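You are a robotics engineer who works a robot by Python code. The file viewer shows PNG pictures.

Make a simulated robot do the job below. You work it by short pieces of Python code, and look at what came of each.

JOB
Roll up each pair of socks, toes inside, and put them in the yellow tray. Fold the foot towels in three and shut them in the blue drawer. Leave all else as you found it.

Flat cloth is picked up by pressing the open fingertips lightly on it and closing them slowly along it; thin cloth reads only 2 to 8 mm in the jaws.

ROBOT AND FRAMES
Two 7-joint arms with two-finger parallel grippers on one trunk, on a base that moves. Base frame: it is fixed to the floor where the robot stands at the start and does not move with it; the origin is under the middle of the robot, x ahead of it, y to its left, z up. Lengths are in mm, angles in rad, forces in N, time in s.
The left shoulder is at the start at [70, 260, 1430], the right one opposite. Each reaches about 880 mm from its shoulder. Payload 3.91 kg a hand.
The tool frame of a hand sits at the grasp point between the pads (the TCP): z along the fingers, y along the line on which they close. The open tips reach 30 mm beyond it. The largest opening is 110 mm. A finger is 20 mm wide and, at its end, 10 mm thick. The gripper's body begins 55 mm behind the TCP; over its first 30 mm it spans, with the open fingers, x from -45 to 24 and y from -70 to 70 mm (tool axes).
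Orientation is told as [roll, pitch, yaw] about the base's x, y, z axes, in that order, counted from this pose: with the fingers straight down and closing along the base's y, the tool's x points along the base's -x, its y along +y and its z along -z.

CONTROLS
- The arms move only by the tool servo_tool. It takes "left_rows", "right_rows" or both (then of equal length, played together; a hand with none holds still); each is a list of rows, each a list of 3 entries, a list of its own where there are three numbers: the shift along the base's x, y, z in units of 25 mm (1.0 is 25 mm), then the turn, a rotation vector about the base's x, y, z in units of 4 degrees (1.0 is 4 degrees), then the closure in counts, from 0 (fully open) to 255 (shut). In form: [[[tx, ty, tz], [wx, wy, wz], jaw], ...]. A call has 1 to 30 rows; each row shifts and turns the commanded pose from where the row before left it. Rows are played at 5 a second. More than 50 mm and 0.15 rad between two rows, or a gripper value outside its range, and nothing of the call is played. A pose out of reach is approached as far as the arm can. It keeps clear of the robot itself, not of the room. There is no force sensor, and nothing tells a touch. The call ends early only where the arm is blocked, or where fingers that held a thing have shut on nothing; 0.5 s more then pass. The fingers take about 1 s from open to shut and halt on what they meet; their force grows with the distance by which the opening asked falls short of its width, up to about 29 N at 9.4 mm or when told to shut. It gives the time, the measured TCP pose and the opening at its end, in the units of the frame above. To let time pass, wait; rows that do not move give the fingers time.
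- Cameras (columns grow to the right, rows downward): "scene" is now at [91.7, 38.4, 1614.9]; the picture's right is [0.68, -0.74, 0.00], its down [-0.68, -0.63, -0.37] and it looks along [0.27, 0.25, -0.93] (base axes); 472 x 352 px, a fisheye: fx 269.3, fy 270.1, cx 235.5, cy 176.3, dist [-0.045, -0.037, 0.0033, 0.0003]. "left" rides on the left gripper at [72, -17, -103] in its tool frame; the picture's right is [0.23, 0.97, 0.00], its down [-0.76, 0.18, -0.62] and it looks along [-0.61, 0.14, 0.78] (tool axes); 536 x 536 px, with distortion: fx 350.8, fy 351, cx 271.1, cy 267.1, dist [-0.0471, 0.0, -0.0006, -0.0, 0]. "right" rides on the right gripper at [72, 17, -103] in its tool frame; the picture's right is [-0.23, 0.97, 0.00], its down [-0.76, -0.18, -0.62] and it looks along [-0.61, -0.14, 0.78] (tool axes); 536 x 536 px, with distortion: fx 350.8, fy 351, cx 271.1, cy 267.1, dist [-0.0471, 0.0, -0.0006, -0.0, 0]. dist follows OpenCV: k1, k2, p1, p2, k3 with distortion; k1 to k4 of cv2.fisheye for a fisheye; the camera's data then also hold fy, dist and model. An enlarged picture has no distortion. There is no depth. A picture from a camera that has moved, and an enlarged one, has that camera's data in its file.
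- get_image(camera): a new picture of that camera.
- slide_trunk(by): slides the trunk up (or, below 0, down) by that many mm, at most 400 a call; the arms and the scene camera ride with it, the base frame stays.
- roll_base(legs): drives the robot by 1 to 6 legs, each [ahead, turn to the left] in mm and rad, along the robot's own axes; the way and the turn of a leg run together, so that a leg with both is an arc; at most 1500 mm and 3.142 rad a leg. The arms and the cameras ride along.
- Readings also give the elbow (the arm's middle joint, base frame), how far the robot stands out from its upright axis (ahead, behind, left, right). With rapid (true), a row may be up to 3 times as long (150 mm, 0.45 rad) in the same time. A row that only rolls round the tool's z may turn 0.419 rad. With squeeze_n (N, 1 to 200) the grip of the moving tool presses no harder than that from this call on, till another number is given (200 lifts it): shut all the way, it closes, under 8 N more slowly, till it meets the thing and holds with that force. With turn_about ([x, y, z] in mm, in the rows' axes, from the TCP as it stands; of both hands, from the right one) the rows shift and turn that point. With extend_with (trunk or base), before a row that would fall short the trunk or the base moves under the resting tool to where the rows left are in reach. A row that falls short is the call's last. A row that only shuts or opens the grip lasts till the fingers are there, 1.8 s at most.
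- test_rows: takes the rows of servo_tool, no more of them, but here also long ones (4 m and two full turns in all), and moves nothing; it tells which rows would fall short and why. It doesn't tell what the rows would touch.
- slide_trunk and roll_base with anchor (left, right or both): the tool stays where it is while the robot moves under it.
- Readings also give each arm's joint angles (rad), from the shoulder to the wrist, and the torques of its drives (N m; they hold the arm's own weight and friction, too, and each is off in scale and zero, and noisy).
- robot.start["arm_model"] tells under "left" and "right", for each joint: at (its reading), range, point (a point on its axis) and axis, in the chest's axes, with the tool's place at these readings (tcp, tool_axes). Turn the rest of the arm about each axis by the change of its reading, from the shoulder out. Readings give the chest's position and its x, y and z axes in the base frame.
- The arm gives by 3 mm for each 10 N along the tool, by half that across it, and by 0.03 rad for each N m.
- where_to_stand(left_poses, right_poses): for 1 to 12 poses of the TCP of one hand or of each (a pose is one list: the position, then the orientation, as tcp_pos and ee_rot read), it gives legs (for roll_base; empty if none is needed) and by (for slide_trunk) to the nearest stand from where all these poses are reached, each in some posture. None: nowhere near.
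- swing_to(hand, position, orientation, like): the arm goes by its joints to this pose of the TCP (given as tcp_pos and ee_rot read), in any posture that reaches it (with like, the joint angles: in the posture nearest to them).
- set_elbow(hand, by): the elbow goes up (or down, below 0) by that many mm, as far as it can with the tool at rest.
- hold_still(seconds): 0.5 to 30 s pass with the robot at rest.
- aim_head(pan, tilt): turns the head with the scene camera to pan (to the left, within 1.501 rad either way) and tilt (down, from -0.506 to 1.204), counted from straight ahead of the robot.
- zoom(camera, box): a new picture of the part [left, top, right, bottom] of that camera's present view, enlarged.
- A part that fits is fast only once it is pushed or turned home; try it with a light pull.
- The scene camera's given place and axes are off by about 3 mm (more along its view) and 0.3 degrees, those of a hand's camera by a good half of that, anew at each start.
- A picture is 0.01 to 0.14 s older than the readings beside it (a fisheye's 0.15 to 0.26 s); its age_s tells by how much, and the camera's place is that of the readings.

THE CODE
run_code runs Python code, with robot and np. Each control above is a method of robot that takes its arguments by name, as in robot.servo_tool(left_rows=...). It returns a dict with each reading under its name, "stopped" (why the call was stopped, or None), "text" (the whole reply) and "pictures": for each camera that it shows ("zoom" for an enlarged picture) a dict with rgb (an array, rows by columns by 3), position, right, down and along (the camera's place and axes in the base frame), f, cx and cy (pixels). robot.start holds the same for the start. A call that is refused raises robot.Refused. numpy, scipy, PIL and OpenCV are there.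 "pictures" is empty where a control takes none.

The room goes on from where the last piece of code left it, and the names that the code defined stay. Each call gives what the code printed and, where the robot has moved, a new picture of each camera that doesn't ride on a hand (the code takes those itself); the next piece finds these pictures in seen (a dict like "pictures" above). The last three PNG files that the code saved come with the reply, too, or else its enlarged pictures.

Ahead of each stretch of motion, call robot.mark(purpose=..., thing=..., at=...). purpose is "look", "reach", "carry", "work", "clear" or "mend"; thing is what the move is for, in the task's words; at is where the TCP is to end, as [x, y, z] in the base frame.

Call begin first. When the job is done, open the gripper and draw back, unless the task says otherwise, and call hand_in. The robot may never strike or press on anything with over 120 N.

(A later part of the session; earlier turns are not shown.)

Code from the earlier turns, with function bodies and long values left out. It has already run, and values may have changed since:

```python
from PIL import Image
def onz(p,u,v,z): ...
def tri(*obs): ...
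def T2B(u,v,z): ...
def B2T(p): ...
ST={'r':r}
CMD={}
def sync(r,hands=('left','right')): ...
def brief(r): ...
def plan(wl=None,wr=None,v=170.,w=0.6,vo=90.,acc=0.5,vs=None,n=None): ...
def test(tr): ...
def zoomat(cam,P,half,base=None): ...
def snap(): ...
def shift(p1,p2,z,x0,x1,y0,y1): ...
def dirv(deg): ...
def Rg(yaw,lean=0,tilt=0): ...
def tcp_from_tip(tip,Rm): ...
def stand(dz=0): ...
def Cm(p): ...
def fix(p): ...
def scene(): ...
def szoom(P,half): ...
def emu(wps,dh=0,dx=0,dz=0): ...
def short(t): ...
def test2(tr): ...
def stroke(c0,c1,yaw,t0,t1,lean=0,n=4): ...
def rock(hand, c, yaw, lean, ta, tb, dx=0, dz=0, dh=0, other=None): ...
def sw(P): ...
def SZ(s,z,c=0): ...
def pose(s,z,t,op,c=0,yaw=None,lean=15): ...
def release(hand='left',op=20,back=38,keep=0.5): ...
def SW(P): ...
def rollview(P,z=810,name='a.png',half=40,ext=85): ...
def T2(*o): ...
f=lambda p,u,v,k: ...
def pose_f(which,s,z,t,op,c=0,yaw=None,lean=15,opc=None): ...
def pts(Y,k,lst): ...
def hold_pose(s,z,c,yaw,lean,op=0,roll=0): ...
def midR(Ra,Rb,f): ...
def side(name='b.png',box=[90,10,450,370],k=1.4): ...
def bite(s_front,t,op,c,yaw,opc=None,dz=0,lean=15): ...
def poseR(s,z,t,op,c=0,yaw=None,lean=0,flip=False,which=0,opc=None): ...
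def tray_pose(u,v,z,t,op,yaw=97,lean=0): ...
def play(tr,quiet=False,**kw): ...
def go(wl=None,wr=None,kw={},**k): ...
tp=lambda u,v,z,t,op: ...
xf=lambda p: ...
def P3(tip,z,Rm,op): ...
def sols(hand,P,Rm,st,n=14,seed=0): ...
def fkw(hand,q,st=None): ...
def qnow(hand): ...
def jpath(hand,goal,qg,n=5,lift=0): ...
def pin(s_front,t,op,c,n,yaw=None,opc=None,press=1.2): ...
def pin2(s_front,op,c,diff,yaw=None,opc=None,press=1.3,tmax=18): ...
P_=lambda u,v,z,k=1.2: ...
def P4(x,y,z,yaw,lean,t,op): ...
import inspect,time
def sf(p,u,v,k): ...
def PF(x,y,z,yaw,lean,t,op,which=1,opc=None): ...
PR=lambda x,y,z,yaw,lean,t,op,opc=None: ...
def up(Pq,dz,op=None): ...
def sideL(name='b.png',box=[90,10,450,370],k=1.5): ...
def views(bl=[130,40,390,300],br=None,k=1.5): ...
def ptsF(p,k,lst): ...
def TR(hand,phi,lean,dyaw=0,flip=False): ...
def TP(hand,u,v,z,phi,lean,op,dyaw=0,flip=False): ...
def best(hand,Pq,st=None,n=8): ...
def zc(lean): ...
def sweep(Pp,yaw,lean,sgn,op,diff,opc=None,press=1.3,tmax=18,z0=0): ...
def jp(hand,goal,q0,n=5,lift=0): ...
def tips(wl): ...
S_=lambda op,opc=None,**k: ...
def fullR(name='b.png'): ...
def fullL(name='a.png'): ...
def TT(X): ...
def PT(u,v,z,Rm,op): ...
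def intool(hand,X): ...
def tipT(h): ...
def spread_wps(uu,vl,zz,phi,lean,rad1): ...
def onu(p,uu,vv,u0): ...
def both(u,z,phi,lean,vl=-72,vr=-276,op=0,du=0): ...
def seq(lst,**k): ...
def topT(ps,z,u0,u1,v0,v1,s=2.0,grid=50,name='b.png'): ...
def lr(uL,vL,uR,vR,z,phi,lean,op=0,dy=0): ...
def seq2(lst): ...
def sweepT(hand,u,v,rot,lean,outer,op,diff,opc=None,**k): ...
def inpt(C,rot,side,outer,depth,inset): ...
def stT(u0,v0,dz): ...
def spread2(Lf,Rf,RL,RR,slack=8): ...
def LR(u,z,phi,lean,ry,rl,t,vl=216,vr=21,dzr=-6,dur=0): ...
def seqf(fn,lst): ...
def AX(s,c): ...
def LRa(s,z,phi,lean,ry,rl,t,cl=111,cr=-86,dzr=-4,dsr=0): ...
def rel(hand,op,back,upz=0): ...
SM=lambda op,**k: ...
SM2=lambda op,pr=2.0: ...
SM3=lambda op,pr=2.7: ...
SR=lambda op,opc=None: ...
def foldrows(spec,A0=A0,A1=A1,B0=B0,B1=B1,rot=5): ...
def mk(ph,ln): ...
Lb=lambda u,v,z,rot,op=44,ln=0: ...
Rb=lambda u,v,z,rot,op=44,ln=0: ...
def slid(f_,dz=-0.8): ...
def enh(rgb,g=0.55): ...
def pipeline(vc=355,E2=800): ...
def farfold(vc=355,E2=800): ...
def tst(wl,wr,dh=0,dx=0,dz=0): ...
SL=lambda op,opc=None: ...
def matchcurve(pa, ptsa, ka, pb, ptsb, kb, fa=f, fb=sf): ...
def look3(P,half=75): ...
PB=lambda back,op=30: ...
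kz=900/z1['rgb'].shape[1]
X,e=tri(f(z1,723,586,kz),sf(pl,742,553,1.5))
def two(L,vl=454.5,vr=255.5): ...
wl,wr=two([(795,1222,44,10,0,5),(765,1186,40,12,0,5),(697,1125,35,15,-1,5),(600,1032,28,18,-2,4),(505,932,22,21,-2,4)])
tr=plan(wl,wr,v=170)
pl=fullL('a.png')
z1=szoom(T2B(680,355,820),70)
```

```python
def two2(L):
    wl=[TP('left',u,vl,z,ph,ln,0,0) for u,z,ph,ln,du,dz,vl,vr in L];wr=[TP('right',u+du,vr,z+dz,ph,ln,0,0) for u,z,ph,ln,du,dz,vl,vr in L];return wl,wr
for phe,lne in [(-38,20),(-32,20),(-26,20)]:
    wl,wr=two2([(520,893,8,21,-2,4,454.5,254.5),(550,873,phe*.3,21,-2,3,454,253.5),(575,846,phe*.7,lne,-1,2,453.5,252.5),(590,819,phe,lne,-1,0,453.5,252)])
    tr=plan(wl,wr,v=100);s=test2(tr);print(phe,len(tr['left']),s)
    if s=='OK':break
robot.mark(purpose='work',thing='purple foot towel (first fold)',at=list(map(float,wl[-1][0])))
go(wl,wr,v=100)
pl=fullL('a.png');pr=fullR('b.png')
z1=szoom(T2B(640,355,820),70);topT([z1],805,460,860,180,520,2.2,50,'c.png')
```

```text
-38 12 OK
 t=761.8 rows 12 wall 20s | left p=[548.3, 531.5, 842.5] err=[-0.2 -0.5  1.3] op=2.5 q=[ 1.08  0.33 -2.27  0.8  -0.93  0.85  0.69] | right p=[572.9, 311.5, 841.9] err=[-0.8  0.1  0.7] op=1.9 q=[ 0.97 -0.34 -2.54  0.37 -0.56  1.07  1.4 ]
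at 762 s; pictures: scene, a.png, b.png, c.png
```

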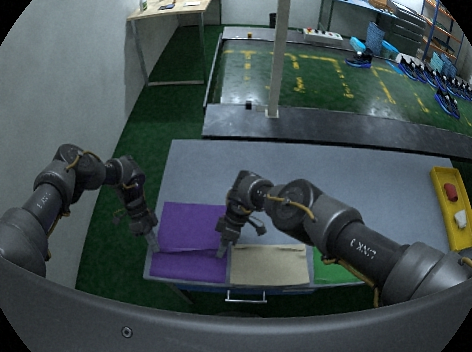

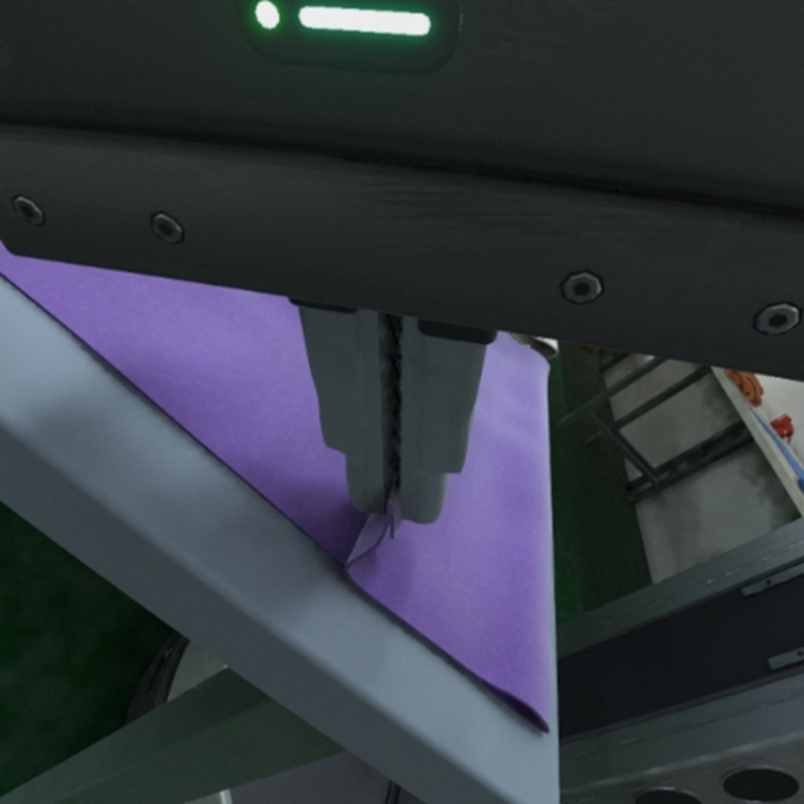

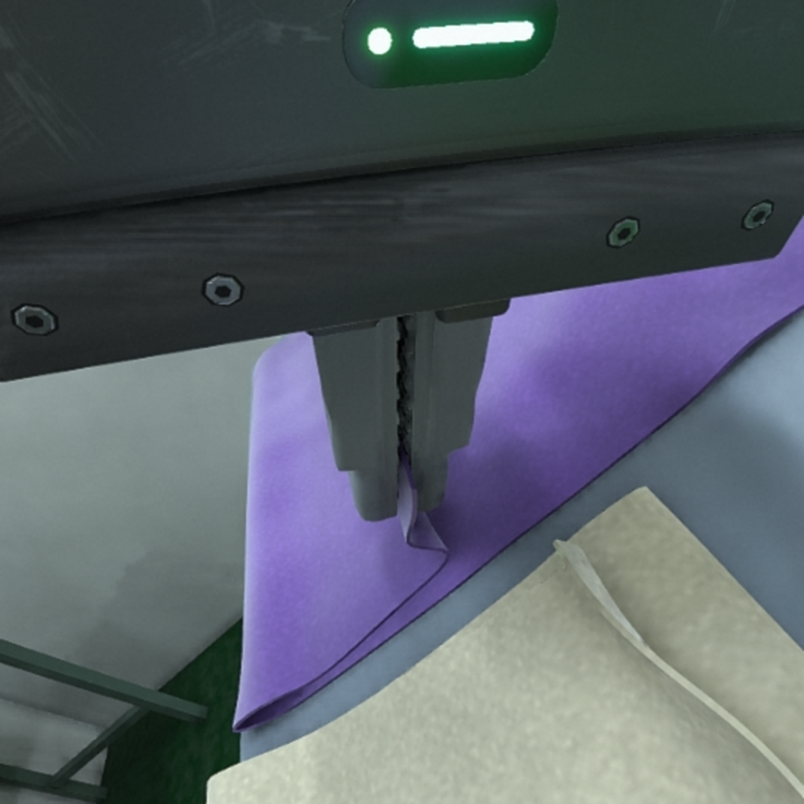

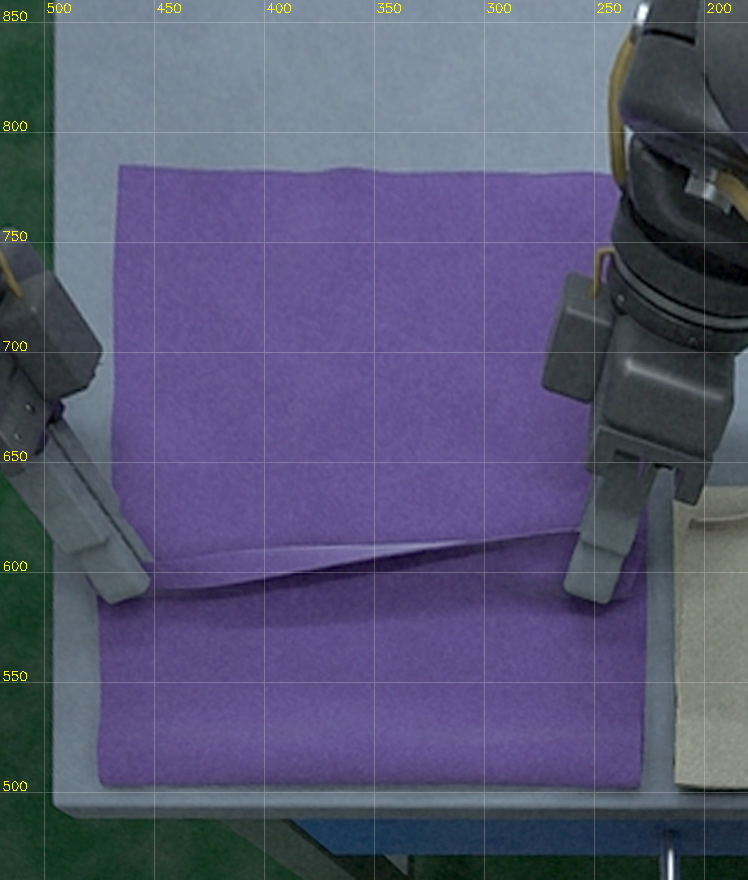

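```python
def two3(L):
    return [TP('left',u,vl,z,ph,ln,op,0) for u,z,ph,ln,op,vl,vr in L],[TP('right',u-1,vr,z,ph,ln,op,0) for u,z,ph,ln,op,vl,vr in L]
wl,wr=two3([(598,813.5,-36,20,0,453.5,252)])
robot.mark(purpose='work',thing='purple foot towel (lay the flap down)',at=list(map(float,wl[-1][0])))
go(wl,wr,v=40)
wl,wr=two3([(598,818,-34,20,14,453.5,252),(622,817,-22,20,20,453.5,252),(648,818,-8,18,26,453,251),(670,850,0,15,34,452,250)])
robot.mark(purpose='clear',thing='purple foot towel',at=list(map(float,wl[-1][0])))
go(wl,wr,vs=[30,55,70,120],vo=35)
pl=fullL('a.png');pr=fullR('b.png')
z1=szoom(T2B(640,355,820),70);topT([z1],803,460,860,180,520,2.2,50,'c.png')
for dz in (0,-40,-80,-120): print(dz,tst(*farfold(348,784),0,0,dz))
```

```text
t=762.9 rows 4 wall 5s | left p=[554.7, 532.1, 837.6] err=[-1.  -0.8  1.3] op=2.7 q=[ 1.07  0.33 -2.26  0.78 -0.91  0.83  0.69] | right p=[580.2, 312.2, 837.5] err=[-0.6 -0.1  1.2] op=1.9 q=[ 0.96 -0.34 -2.57  0.37 -0.49  1.06  1.44]
 t=765.3 rows 10 wall 7s | left p=[610.5, 535.2, 879.9] err=[-0.7 -0.2  0.9] op=32.8 q=[ 1.18  0.67 -2.05  1.48 -0.64 -0.05  0.78] | right p=[636.0, 320.0, 880.3] err=[0.2 0.7 1.3] op=32.8 q=[ 1.22 -0.12 -2.18  1.14 -0.67 -0.04  1.32]
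0 ['left:OK', "right:row 5 (row 5: the arm would meet the robot's body; short by 31.0 mm and 0.0 rad; another p"]
-40 ['left:OK', 'right:OK']
-80 ['left:OK', 'right:OK']
-120 ['left:OK', 'right:OK']
at 765 s; pictures: scene, a.png, b.png, c.png
```

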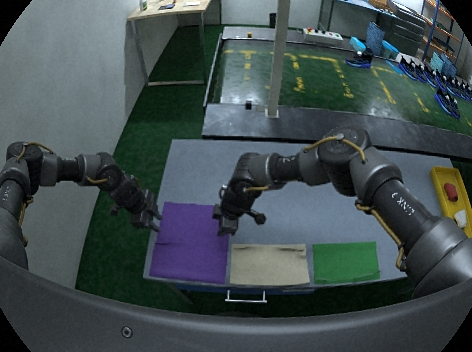

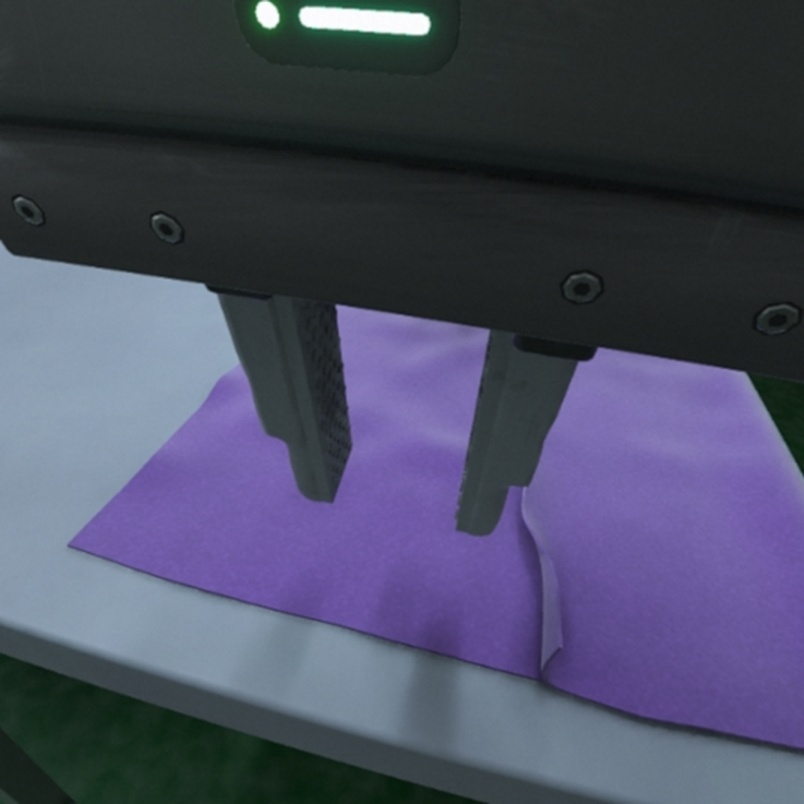

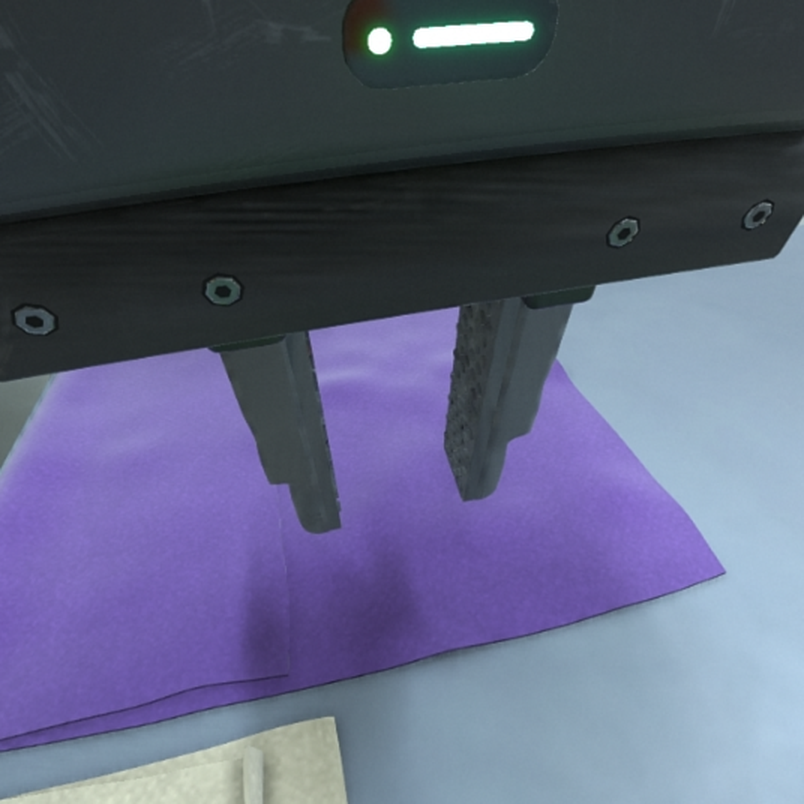

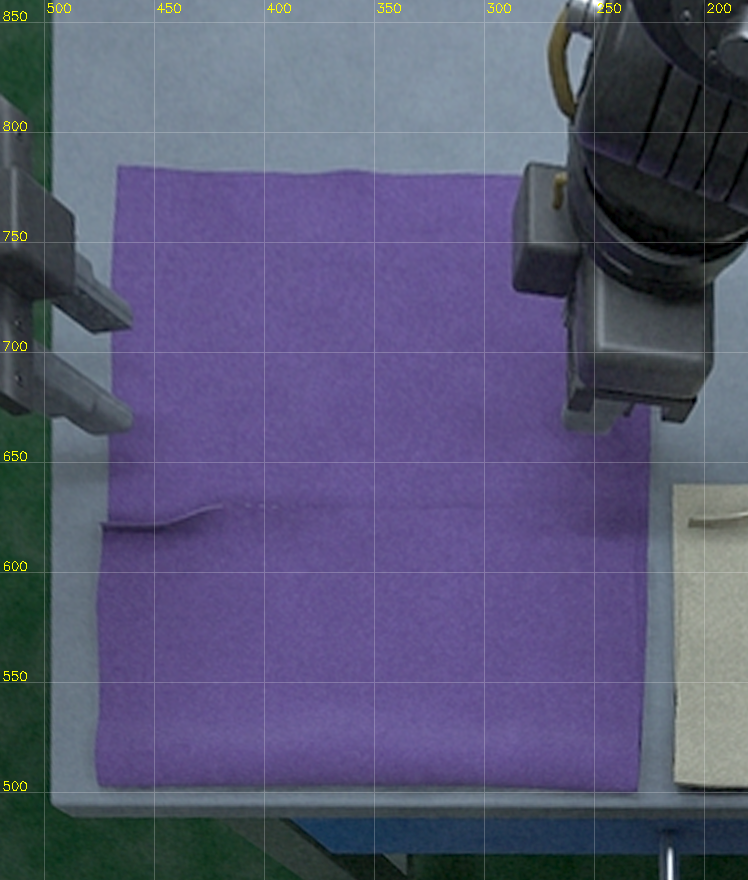

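```python
CL=B2T(onz(*sf(pl,68,546,1.5),801.5))[:2];CR=B2T(onz(*sf(pr,725,573,1.5),801.5))[:2];print(CL,CR)
rot=-1.0
PL=inpt(CL,rot,1,1,36,19);PRr=inpt(CR,rot,-1,1,36,19)
k=dict(press=1.1,tmax=6)
SL=lambda op,opc=None: sweepT('left',PL[0],PL[1],rot,10,1,op,0.3,opc,**k)
SR=lambda op,opc=None: sweepT('right',PRr[0],PRr[1],rot,12,1,op,0.3,opc,**k)
robot.mark(purpose='reach',thing='purple foot towel (far corners)',at=list(map(float,SL(44)[0])))
r=robot.slide_trunk(by=-120,anchor='both');ST['r']=r;sync(r);print(r['stopped'],tipT('left'),tipT('right'),r['chest position'])
go([up(SL(44),24)],[up(SR(44),24)],v=130)
pl=robot.get_image(camera='left')['pictures']['left'];pr=robot.get_image(camera='right')['pictures']['right']
topT([pr],801.5,680,840,170,330,4,20,'b.png')
topT([pl],801.5,680,840,370,530,4,20,'a.png')
```

```text
[784.6  466.65] [777.36 225.17]
None [669.13 451.86 851.05] [669.2  249.8  851.71] [178.2, 209.8, 1308.7]
 t=769.8 rows 7 wall 2s | left p=[711.7, 540.5, 854.8] err=[-0.1 -0.2  0.3] op=42.6 q=[ 1.41  0.53 -2.03  1.31 -0.89  0.12  0.8 ] | right p=[730.2, 327.0, 854.0] err=[-0.2  0.6 -0.7] op=41.8 q=[ 1.38 -0.18 -2.11  0.93 -0.85  0.22  1.24]
at 770 s; pictures: scene, b.png, a.png
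```

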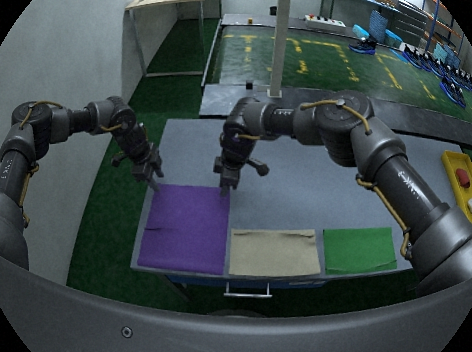

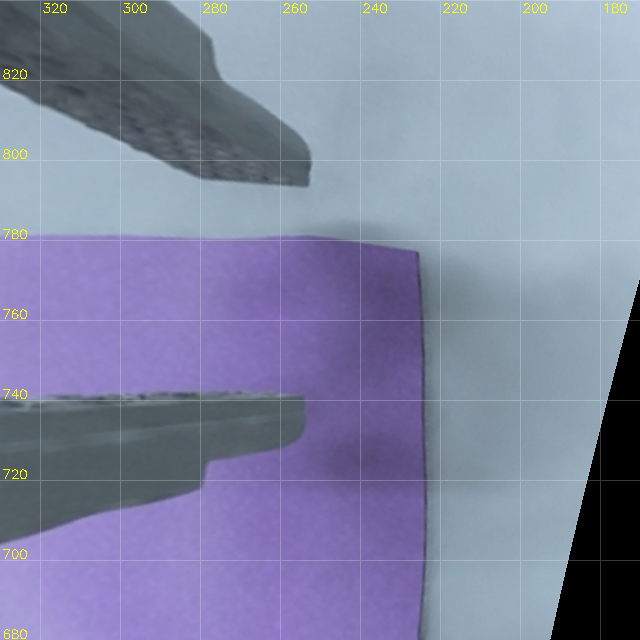

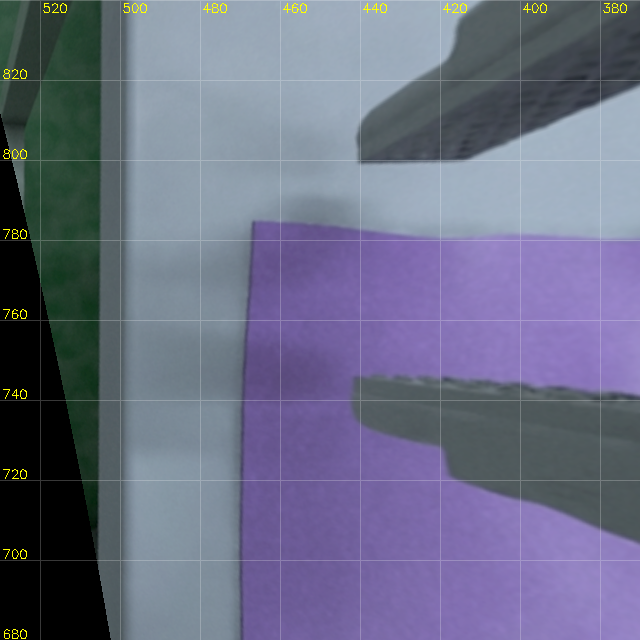

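```python
CMD['left'][0]=CMD['left'][0]-[0,0,0.6];CMD['right'][0]=CMD['right'][0]-[0,0,1.4]
PL=np.array([747,448.5]);PRr=np.array([744,244.5])
go([up(SL(44),5),SL(44)],[up(SR(44),5),SR(44)],vs=[50,16])
pl=sideL('a.png');pr=side('b.png')
```

```text
t=771.2 rows 6 wall 3s | left p=[710.5, 540.1, 832.7] err=[-0.  -0.6  2.2] op=42.6 q=[ 1.37  0.51 -2.03  1.25 -0.86  0.12  0.77] | right p=[732.2, 326.8, 832.6] err=[-0.5  0.4  1.9] op=42.0 q=[ 1.34 -0.21 -2.14  0.83 -0.83  0.24  1.21]
at 771 s; pictures: scene, a.png, b.png
```

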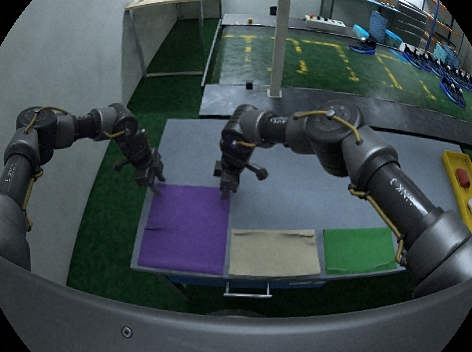

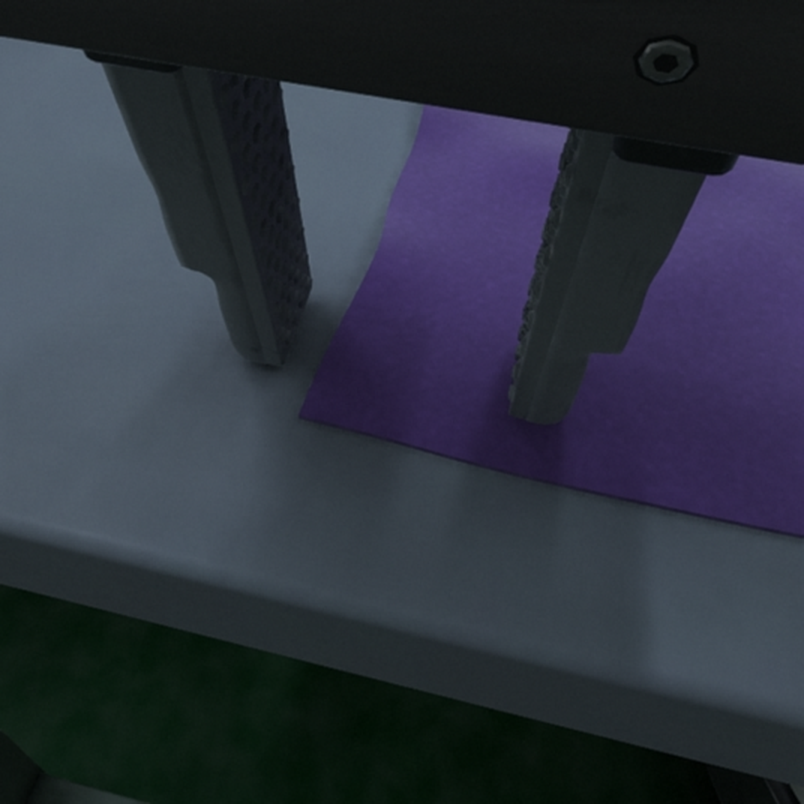

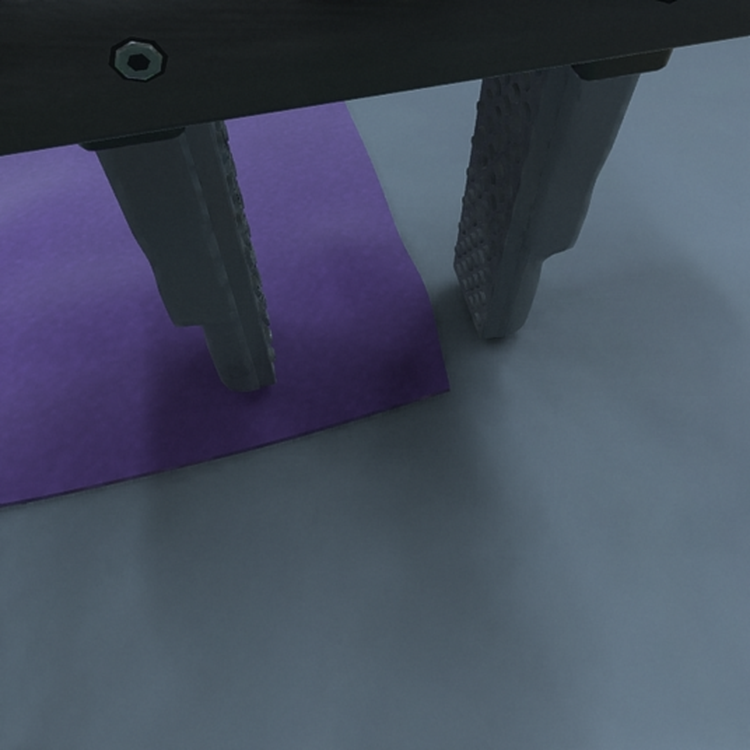

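```python
robot.mark(purpose='work',thing='purple foot towel (pinch the far corners)',at=list(map(float,SL(4,0)[0])))
go([SL(34),SL(24),SL(16),SL(9),SL(4,0)],[SR(34),SR(24),SR(16),SR(9),SR(4,0)],v=40,vo=22)
pl=sideL('a.png');pr=side('b.png')
```

```text
t=779.1 rows 13 wall 34s | left p=[691.4, 538.4, 832.6] err=[ 0.2 -0.4  2. ] op=2.7 q=[ 1.36  0.55 -2.02  1.33 -0.88  0.09  0.8 ] | right p=[713.0, 324.7, 832.8] err=[-0.4  0.2  2.1] op=2.7 q=[ 1.34 -0.17 -2.1   0.95 -0.84  0.17  1.24]
at 779 s; pictures: scene, a.png, b.png
```

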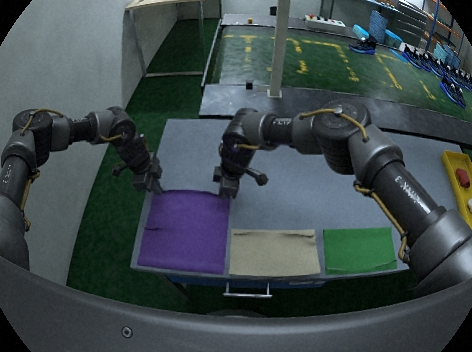

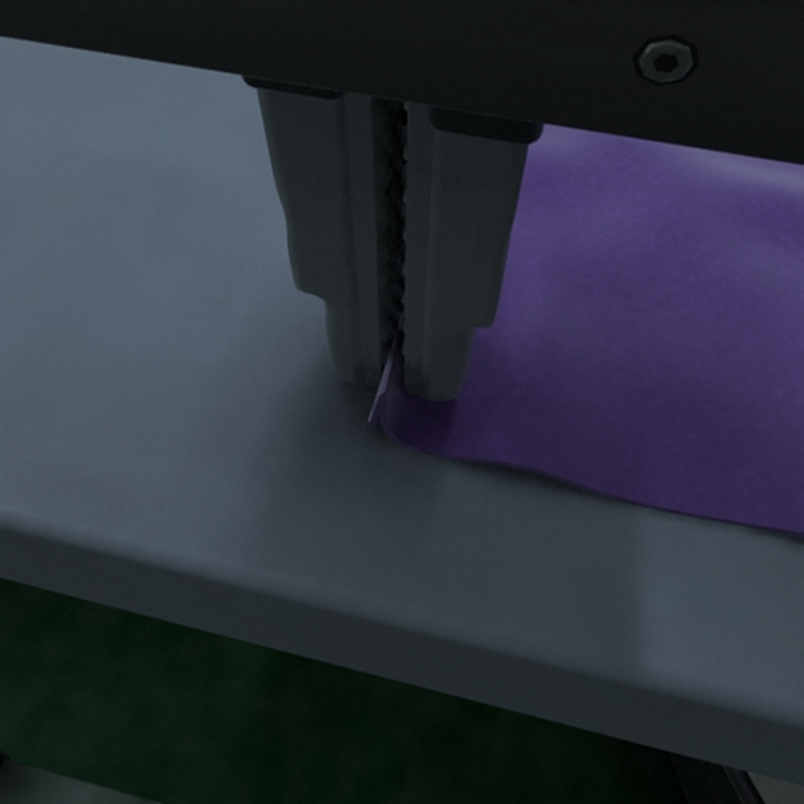

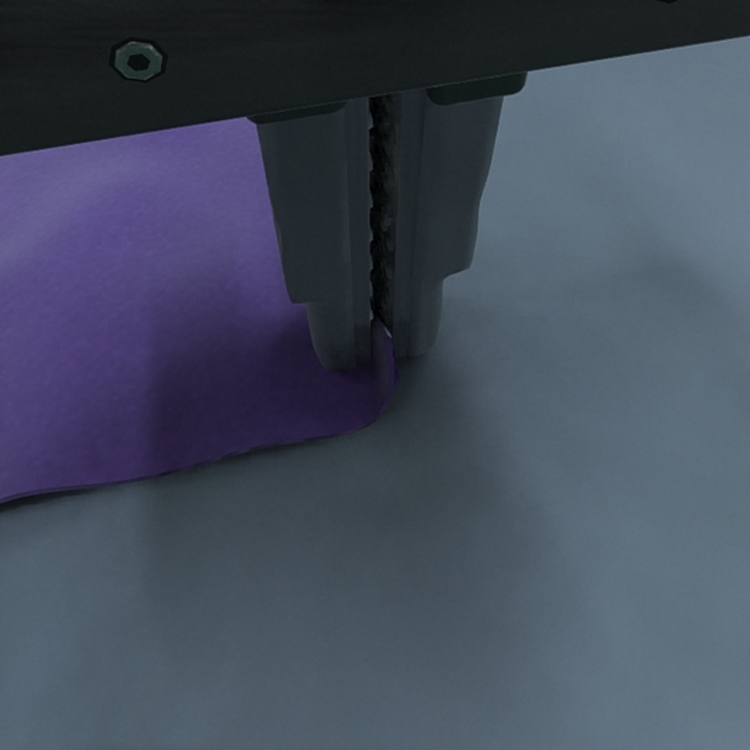

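```python
A0=np.array([747.5,448.5]);A1=np.array([539,455.5]);B0=np.array([744.5,244.5]);B1=np.array([542,251.])
def mk2(ph,ln): return [(0.01,815,0,11),(0.07,838,-1,12),(0.25,870,ph*.1,11+(ln-11)*.33),(0.5,880,ph*.35,11+(ln-11)*.6),(0.75,864,ph*.7,11+(ln-11)*.85),(0.92,836,ph*.92,ln),(0.985,820,ph,ln)]
for ph,ln in [(30,20),(24,20),(18,20),(12,20)]:
    wl,wr=foldrows(mk2(ph,ln),A0,A1,B0,B1,-1.5);tr=plan(wl,wr,v=110);s=test2(tr);print(ph,ln,s)
    if s=='OK':break
robot.mark(purpose='work',thing='purple foot towel (second fold)',at=list(map(float,wl[-1][0])))
go(wl,wr,v=110)
pl=fullL('a.png');pr=fullR('b.png')
z1=szoom(T2B(600,355,820),60);topT([z1],805,460,760,180,520,2.4,50,'c.png')
```

```text
30 20 OK
 t=782.8 rows 16 wall 18s | left p=[469.7, 524.3, 845.1] err=[-0.1 -0.7  0.7] op=2.7 q=[ 0.83  1.16 -2.02  2.24  0.21 -0.7  -0.03] | right p=[497.7, 302.3, 845.2] err=[-0.9  0.5  0.8] op=2.5 q=[ 1.16 -0.16 -2.15  1.94 -1.14 -1.18  1.97]
at 783 s; pictures: scene, a.png, b.png, c.png
```

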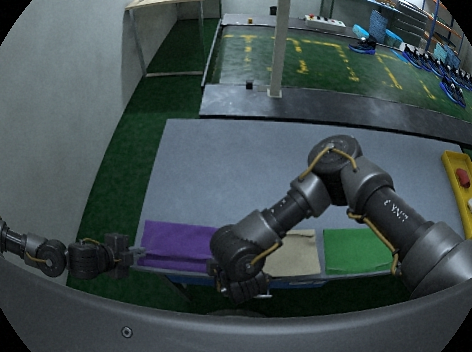

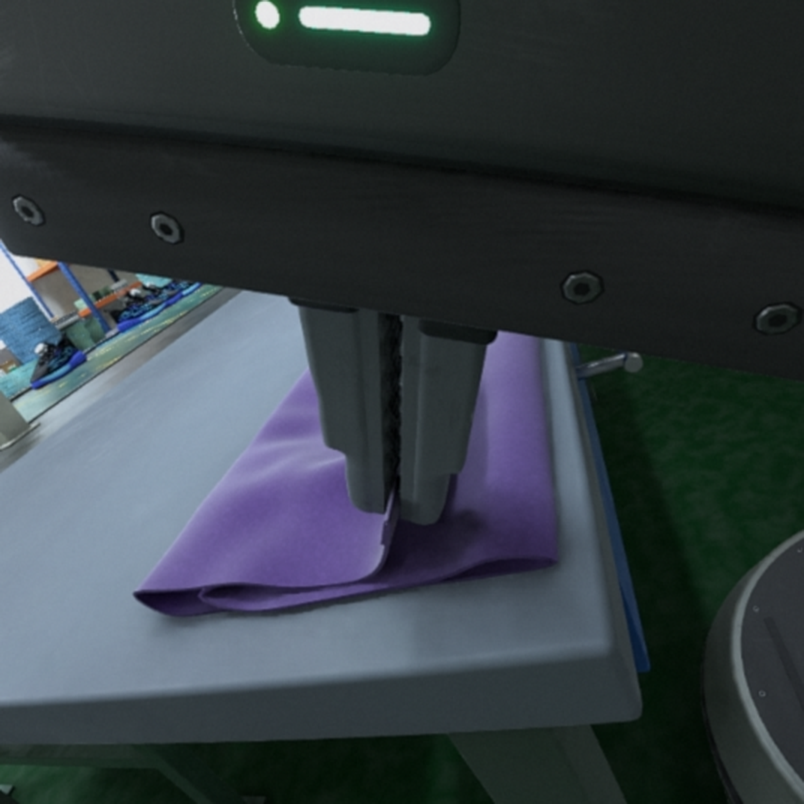

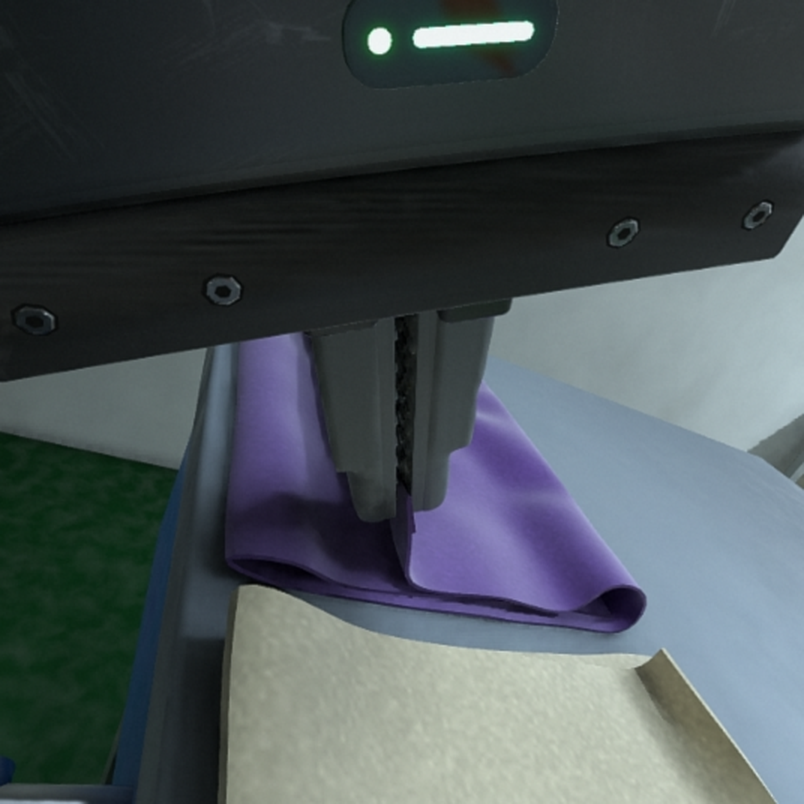

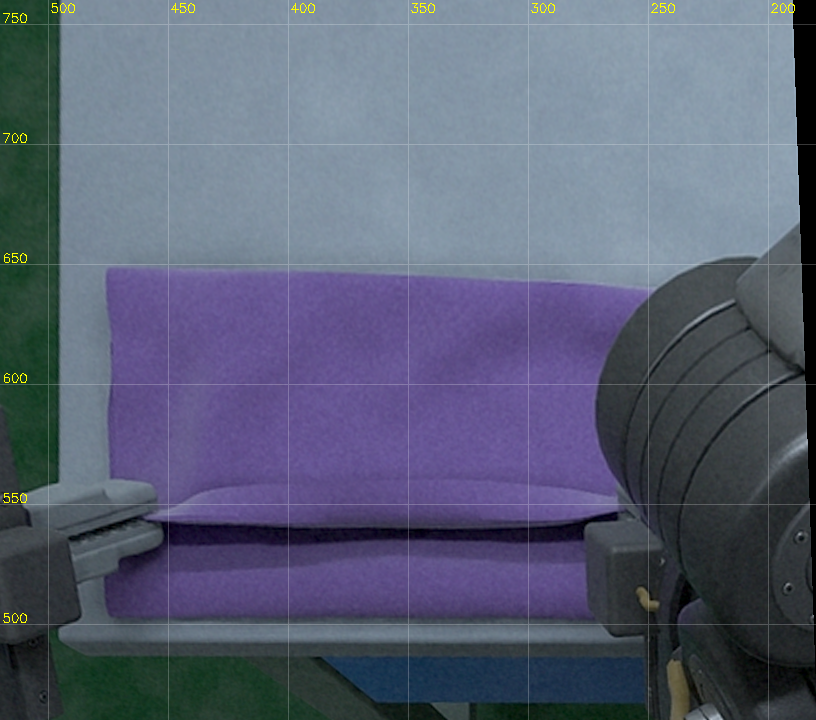

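```python
wl,wr=seq2([(529,455.5,537,251,813,30,20,0,0)])
robot.mark(purpose='work',thing='purple foot towel (lay the edge down)',at=list(map(float,wl[-1][0])))
go(wl,wr,v=40)
wl,wr=seq2([(529,455.5,537,251,818,28,20,14,0),(508,455.5,515,251,819,20,20,20,0),(488,455.5,495,251,821,14,20,24,0),(484,450,490,235,865,20,22,30,0)])
robot.mark(purpose='clear',thing='purple foot towel',at=list(map(float,wl[-1][0])))
go(wl,wr,vs=[30,55,70,120],vo=35)
pl=fullL('a.png');pr=fullR('b.png')
z1=szoom(T2B(600,355,820),60);topT([z1],805,460,760,180,520,2.4,50,'c.png')
```

```text
t=784.2 rows 5 wall 7s | left p=[456.6, 523.4, 838.3] err=[0.1 0.3 0.9] op=2.7 q=[ 0.76  1.15 -2.03  2.24  0.3  -0.72 -0.09] | right p=[490.4, 300.7, 837.9] err=[-0.5  0.1  0.5] op=2.5 q=[ 1.12 -0.13 -2.14  1.93 -1.09 -1.21  1.86]
 t=786.9 rows 10 wall 11s | left p=[416.6, 513.3, 891.7] err=[-0.3 -0.6  0.6] op=30.4 q=[ 0.99  1.25 -2.08  2.45 -0.12 -0.76  0.29] | right p=[450.3, 279.2, 891.8] err=[-0.5  0.4  0.7] op=30.7 q=[ 1.28 -0.21 -2.13  2.19 -1.3  -1.03  2.33]
at 787 s; pictures: scene, a.png, b.png, c.png
```

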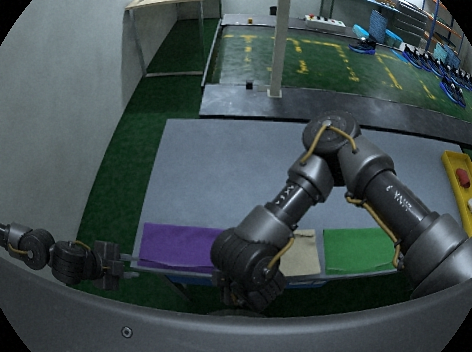

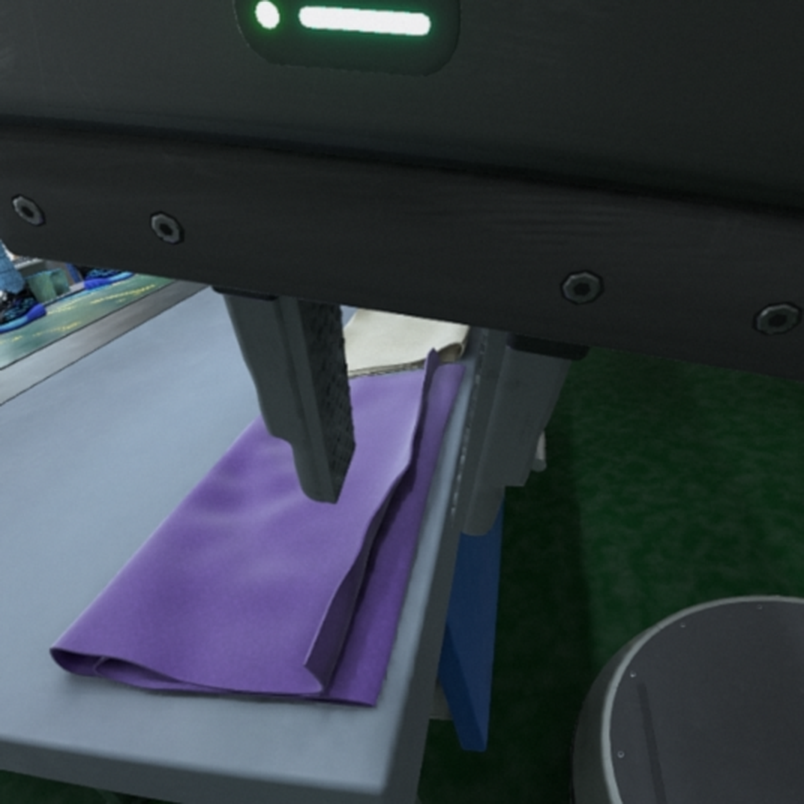

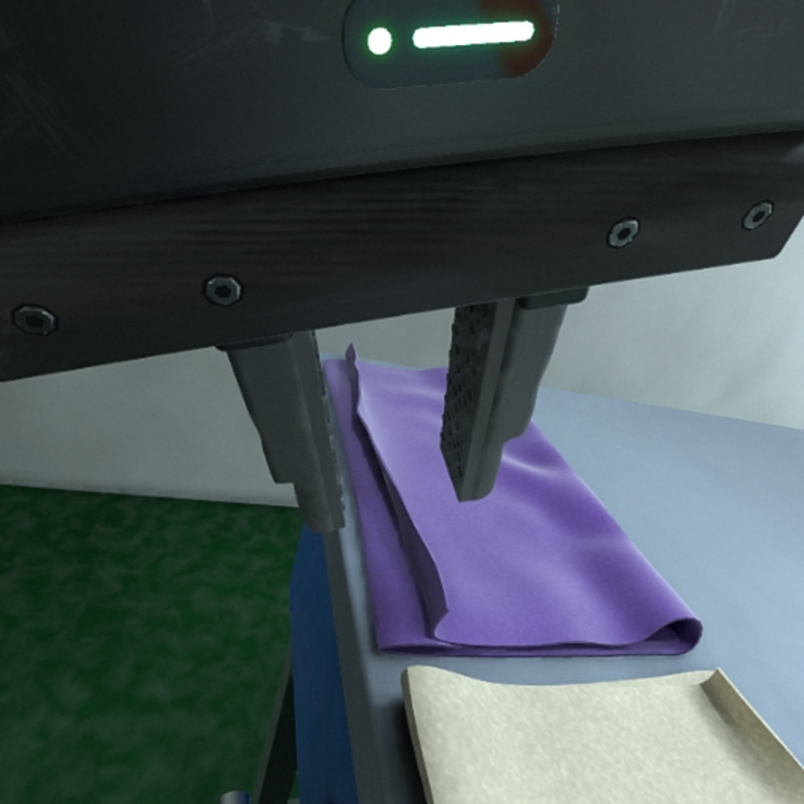

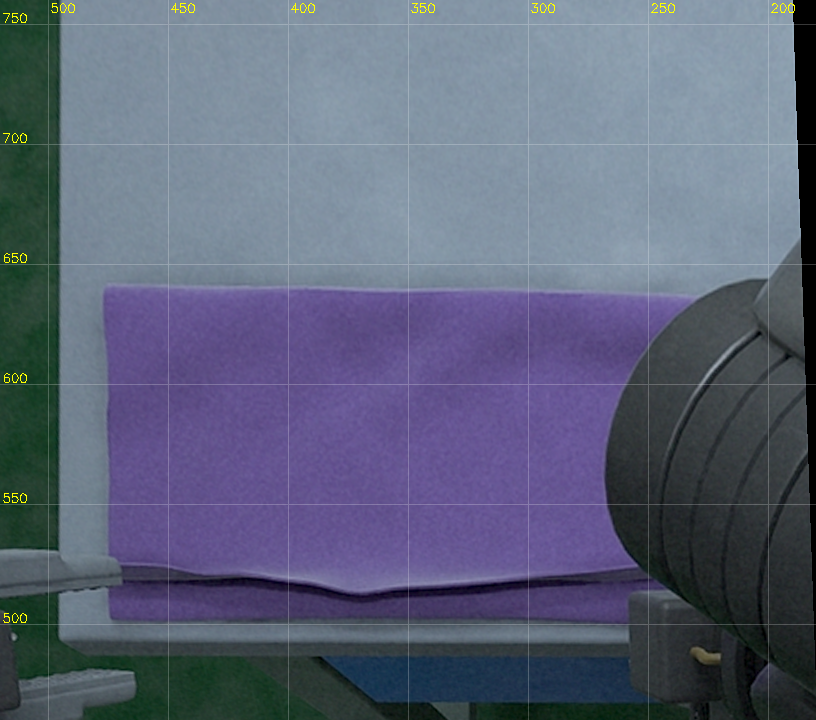

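```python
def HP(hand,u,phi=50,lean=12,op=36,v=160,z=718,depth=16,back=0):
    Rm=TR(hand,phi,lean);return (T2B(u,v,z)+Rm[:,2]*(depth-30-back),Rm,op)
def job(vl,vr,lnl,lnr):
    L=[(515,830,30),(510,790,32),(488,790,60),(470,812,60),(400,860,50)]
    wl=[TP('left',u,vl,z,ph,lnl,40) for u,z,ph in L];wr=[TP('right',u,vr,z,ph,lnr,40) for u,z,ph in L]
    h=(vl-vr)/2
    L=[(470,830,45),(440,760,38),(365,690,28),(350,800,28)]
    wl+=[TP('left',u,177+h,z,ph,lnl,40) for u,z,ph in L];wr+=[TP('right',u,177-h,z,ph,lnr,40) for u,z,ph in L]
    return wl,wr
def tst2(wl,wr,dh=0,dx=0,dz=0):
    # start from the present hand poses (they ride along), then the emulated ones
    w1=emu(wl,dh,dx,dz) if wl else None;w2=emu(wr,dh,dx,dz) if wr else None
    try: return test2(plan(w1,w2))[:120]
    except Exception as e: return 'EX '+str(e)[:80]
for dx,dz in [(-230,0),(-230,-80),(-260,-80),(-230,-160)]:
    print(dx,dz)
    print('  handle R',tst2(None,[HP('right',464,back=60),HP('right',464),HP('right',180)],0,dx,dz))
    print('  handle L',tst2([HP('left',464,back=60),HP('left',464),HP('left',180)],None,0,dx,dz))
    print('  beige',tst2(*job(178,-3,15,12),0,dx,dz))
    print('  purple',tst2(*job(445,262,12,20),0,dx,dz))
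    print('  green',tst2(*job(-92,-268,28,8),0,dx,dz))
```

```text
-230 0
  handle R OK
  handle L row 6, 7, 8, 9, 10, 11, 12, 13, 14, 15, 16 (row 6: the arm would meet the other arm; short by 46.0 mm and 0.07 rad; anot
  beige OK
  purple OK
  green row 11, 12, 13, 14, 15, 16 (row 11: the arm would meet the robot's body; short by 11.0 mm and 0.017 rad; another posture
-230 -80
  handle R row 24 (row 24: joint 3, 6 at its end (1 is at the shoulder); short by 8.0 mm and 0.0 rad; the last pose is in reach wit
  handle L row 10, 11, 12, 13, 14, 15, 16, 17, 18, 19, 20, 21, 28, 29, 30 (row 10: the arm would meet the robot's body; short by 6.
  beige OK
  purple OK
  green OK
-260 -80
  handle R OK
  handle L row 11, 12, 13, 14, 15, 16, 17, 18, 19, 20, 21, 22, 23, 24, 25, 26, 27, 28, 29, 30 (row 11: the arm would meet the other
  beige OK
  purple OK
  green OK
-230 -160
  handle R row 8, 18, 19, 20, 21, 22, 23, 24 (row 8: joint 2, 3, 5 at its end (1 is at the shoulder); short by 18.0 mm and 0.087 ra
  handle L row 13, 14, 15, 16, 17, 19, 21, 22, 23, 24, 25, 26, 27, 28, 29, 30 (row 13: the arm would meet the other arm; short by 1
  beige row 13, 22 (row 13: the arm would meet the robot's body; short by 6.0 mm and 0.0 rad; another posture of the arm reaches
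  purple row 11, 12, 13, 20 (row 11: joint 4 at its end (1 is at the shoulder); short by 34.0 mm and 0.052 rad; another posture o
  green row 15, 17, 18, 19 (row 15: the arm would meet the robot's body; short by 51.0 mm and 0.0 rad; another posture of the ar
at 787 s; pictures: scene
```

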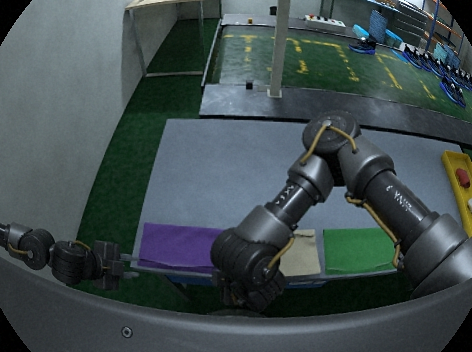

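```python
robot.mark(purpose='reach',thing='blue drawer (handle)',at=list(map(float,HP('right',464)[0])))
r=robot.roll_base(legs=[[-235,0]]);ST['r']=r;sync(r);brief(r);print(B2T([*r['robot x, y, heading'][:2],0]),tipT('left'),tipT('right'))
z1=szoom(T2B(480,170,740),60);Image.fromarray(enh(z1['rgb'],0.7)).resize((900,900),Image.LANCZOS).save('b.png')
pl=fullL('a.png');pr=fullR('c.png')
```

```text
t=788.8 stopped=None
 left p=[179.5, 487.1, 890.6] rpy=[0.375, -0.356, -1.587] op=30.4 q=[0.976, 1.251, -2.073, 2.445, -0.101, -0.757, 0.264] tq=[7.67, 7.25, 3.34, 5.99, 0.8, 0.39, -0.05]
 right p=[213.7, 252.9, 890.8] rpy=[-0.377, -0.36, 1.833] op=30.7 q=[1.281, -0.218, -2.133, 2.192, -1.312, -1.033, 2.34] tq=[10.54, -2.5, 8.48, 3.68, 0.05, -0.23, -0.06]
 base=[-62.5, 186.1, 0.12] chest=[-57.1, 182.6, 1308.1]
[-40.16 192.16   0.  ] [245.18 451.47 864.44] [251.5  237.29 864.69]
at 789 s; pictures: scene, b.png, a.png, c.png
```

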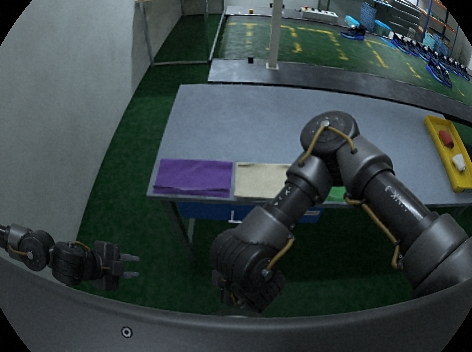

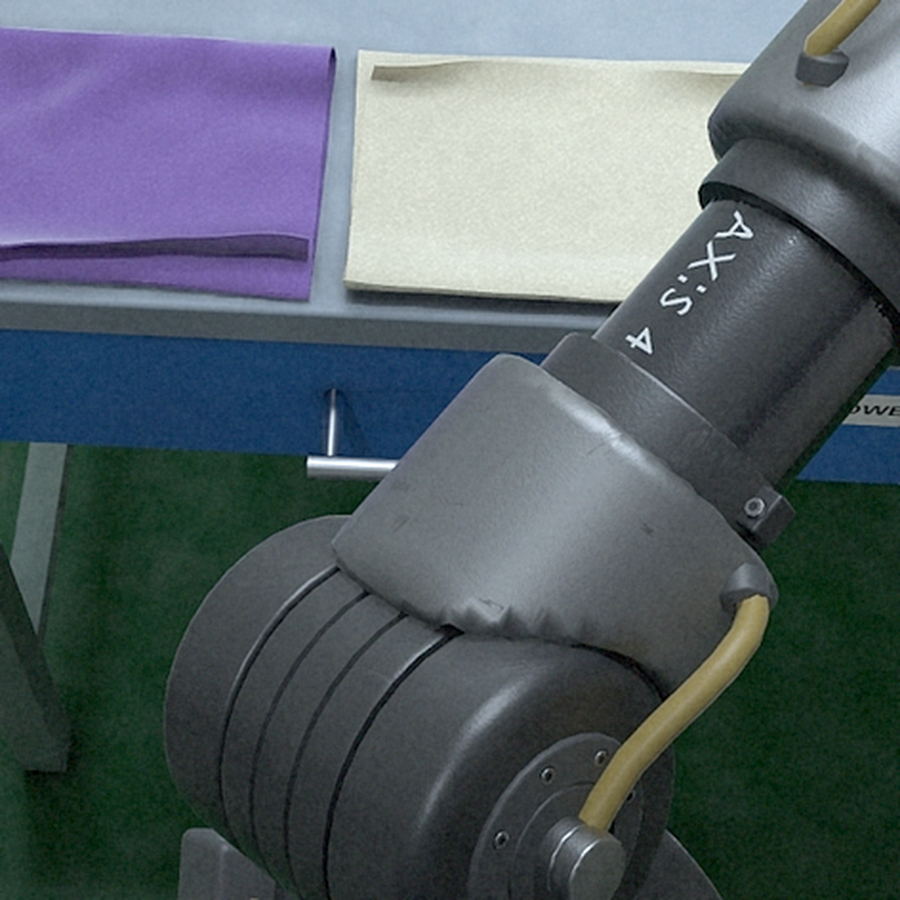

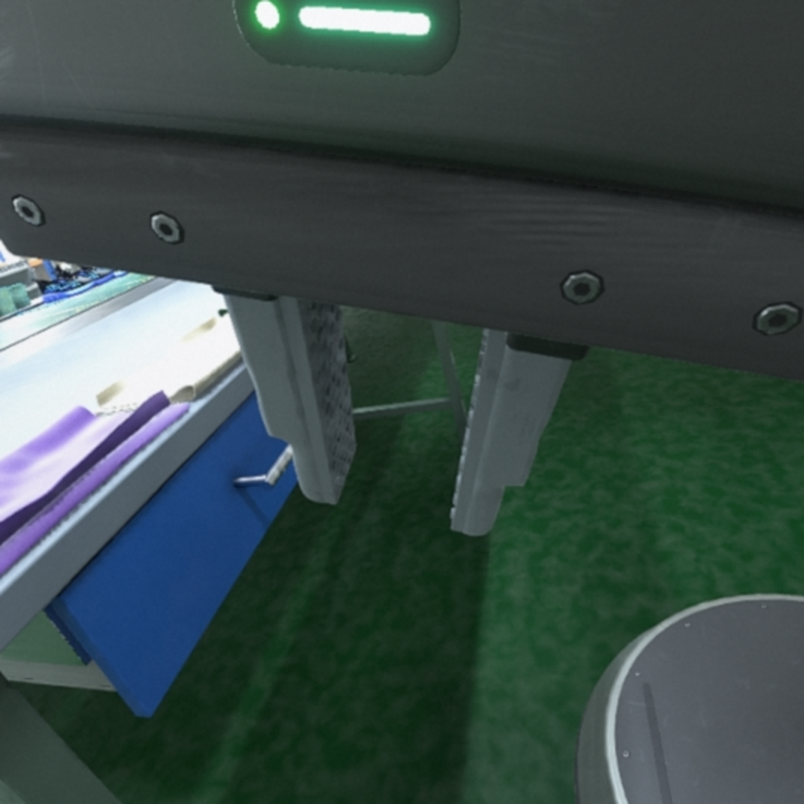

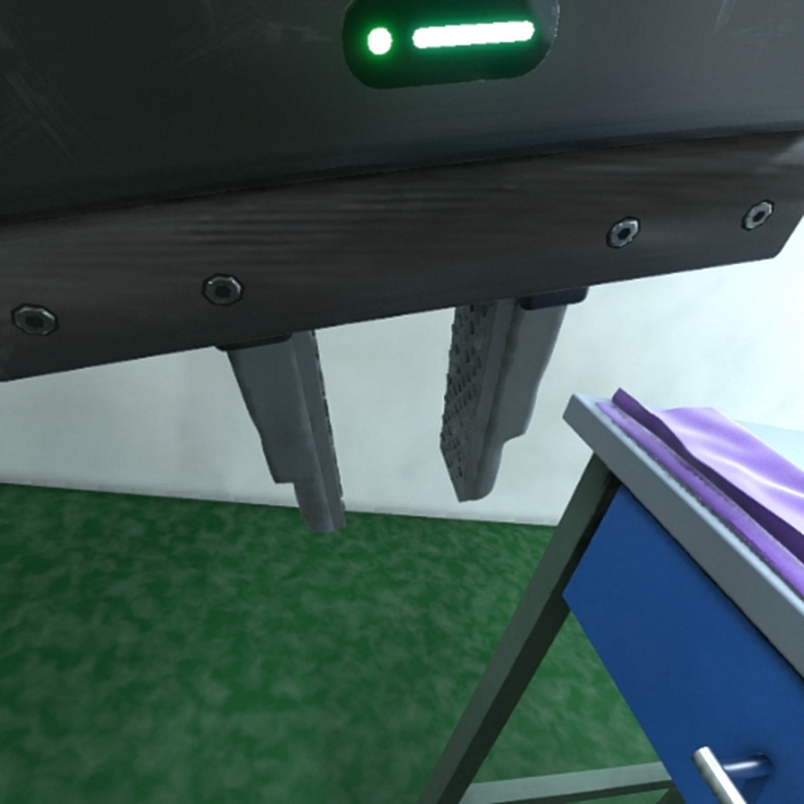

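```python
kz=900/z1['rgb'].shape[1]
X,e=tri(f(z1,307,466,kz),sf(pl,271,479,1.5),sf(pr,702,756,1.5));print('bar left end',np.round(B2T(X),1),e)
X,e=tri(f(z1,333,394,kz),sf(pl,237,482,1.5),sf(pr,765,765,1.5));print('post foot',np.round(B2T(X),1),e)
X,e=tri(sf(pl,140,716,1.5),sf(pr,563,595,1.5));print('face lower left',np.round(B2T(X),1),e)
for q in [(309,298),(345,286),(357,50),(335,48)]: print(q,np.round(B2T(onz(*f(z1,*q,kz),804)),1))
print('table corner',np.round(B2T(onz(*sf(pr,574,394,1.5),800)),1))
```

```text
bar left end [457.7 225.8 720.7] [4.4, 3.5, 1.1]
post foot [499.5 217.6 716.1] [2.4, 2.7, 0.4]
face lower left [505.8 403.6 647.4] [2.2, 2.2]
(309, 298) [502.6 228.4 804. ]
(345, 286) [509.5 213.  804. ]
(357, 50) [641.4 214.1 804. ]
(335, 48) [642.1 224.8 804. ]
table corner [495.8 494.3 800. ]
at 789 s; pictures: none, as the robot has not moved
```

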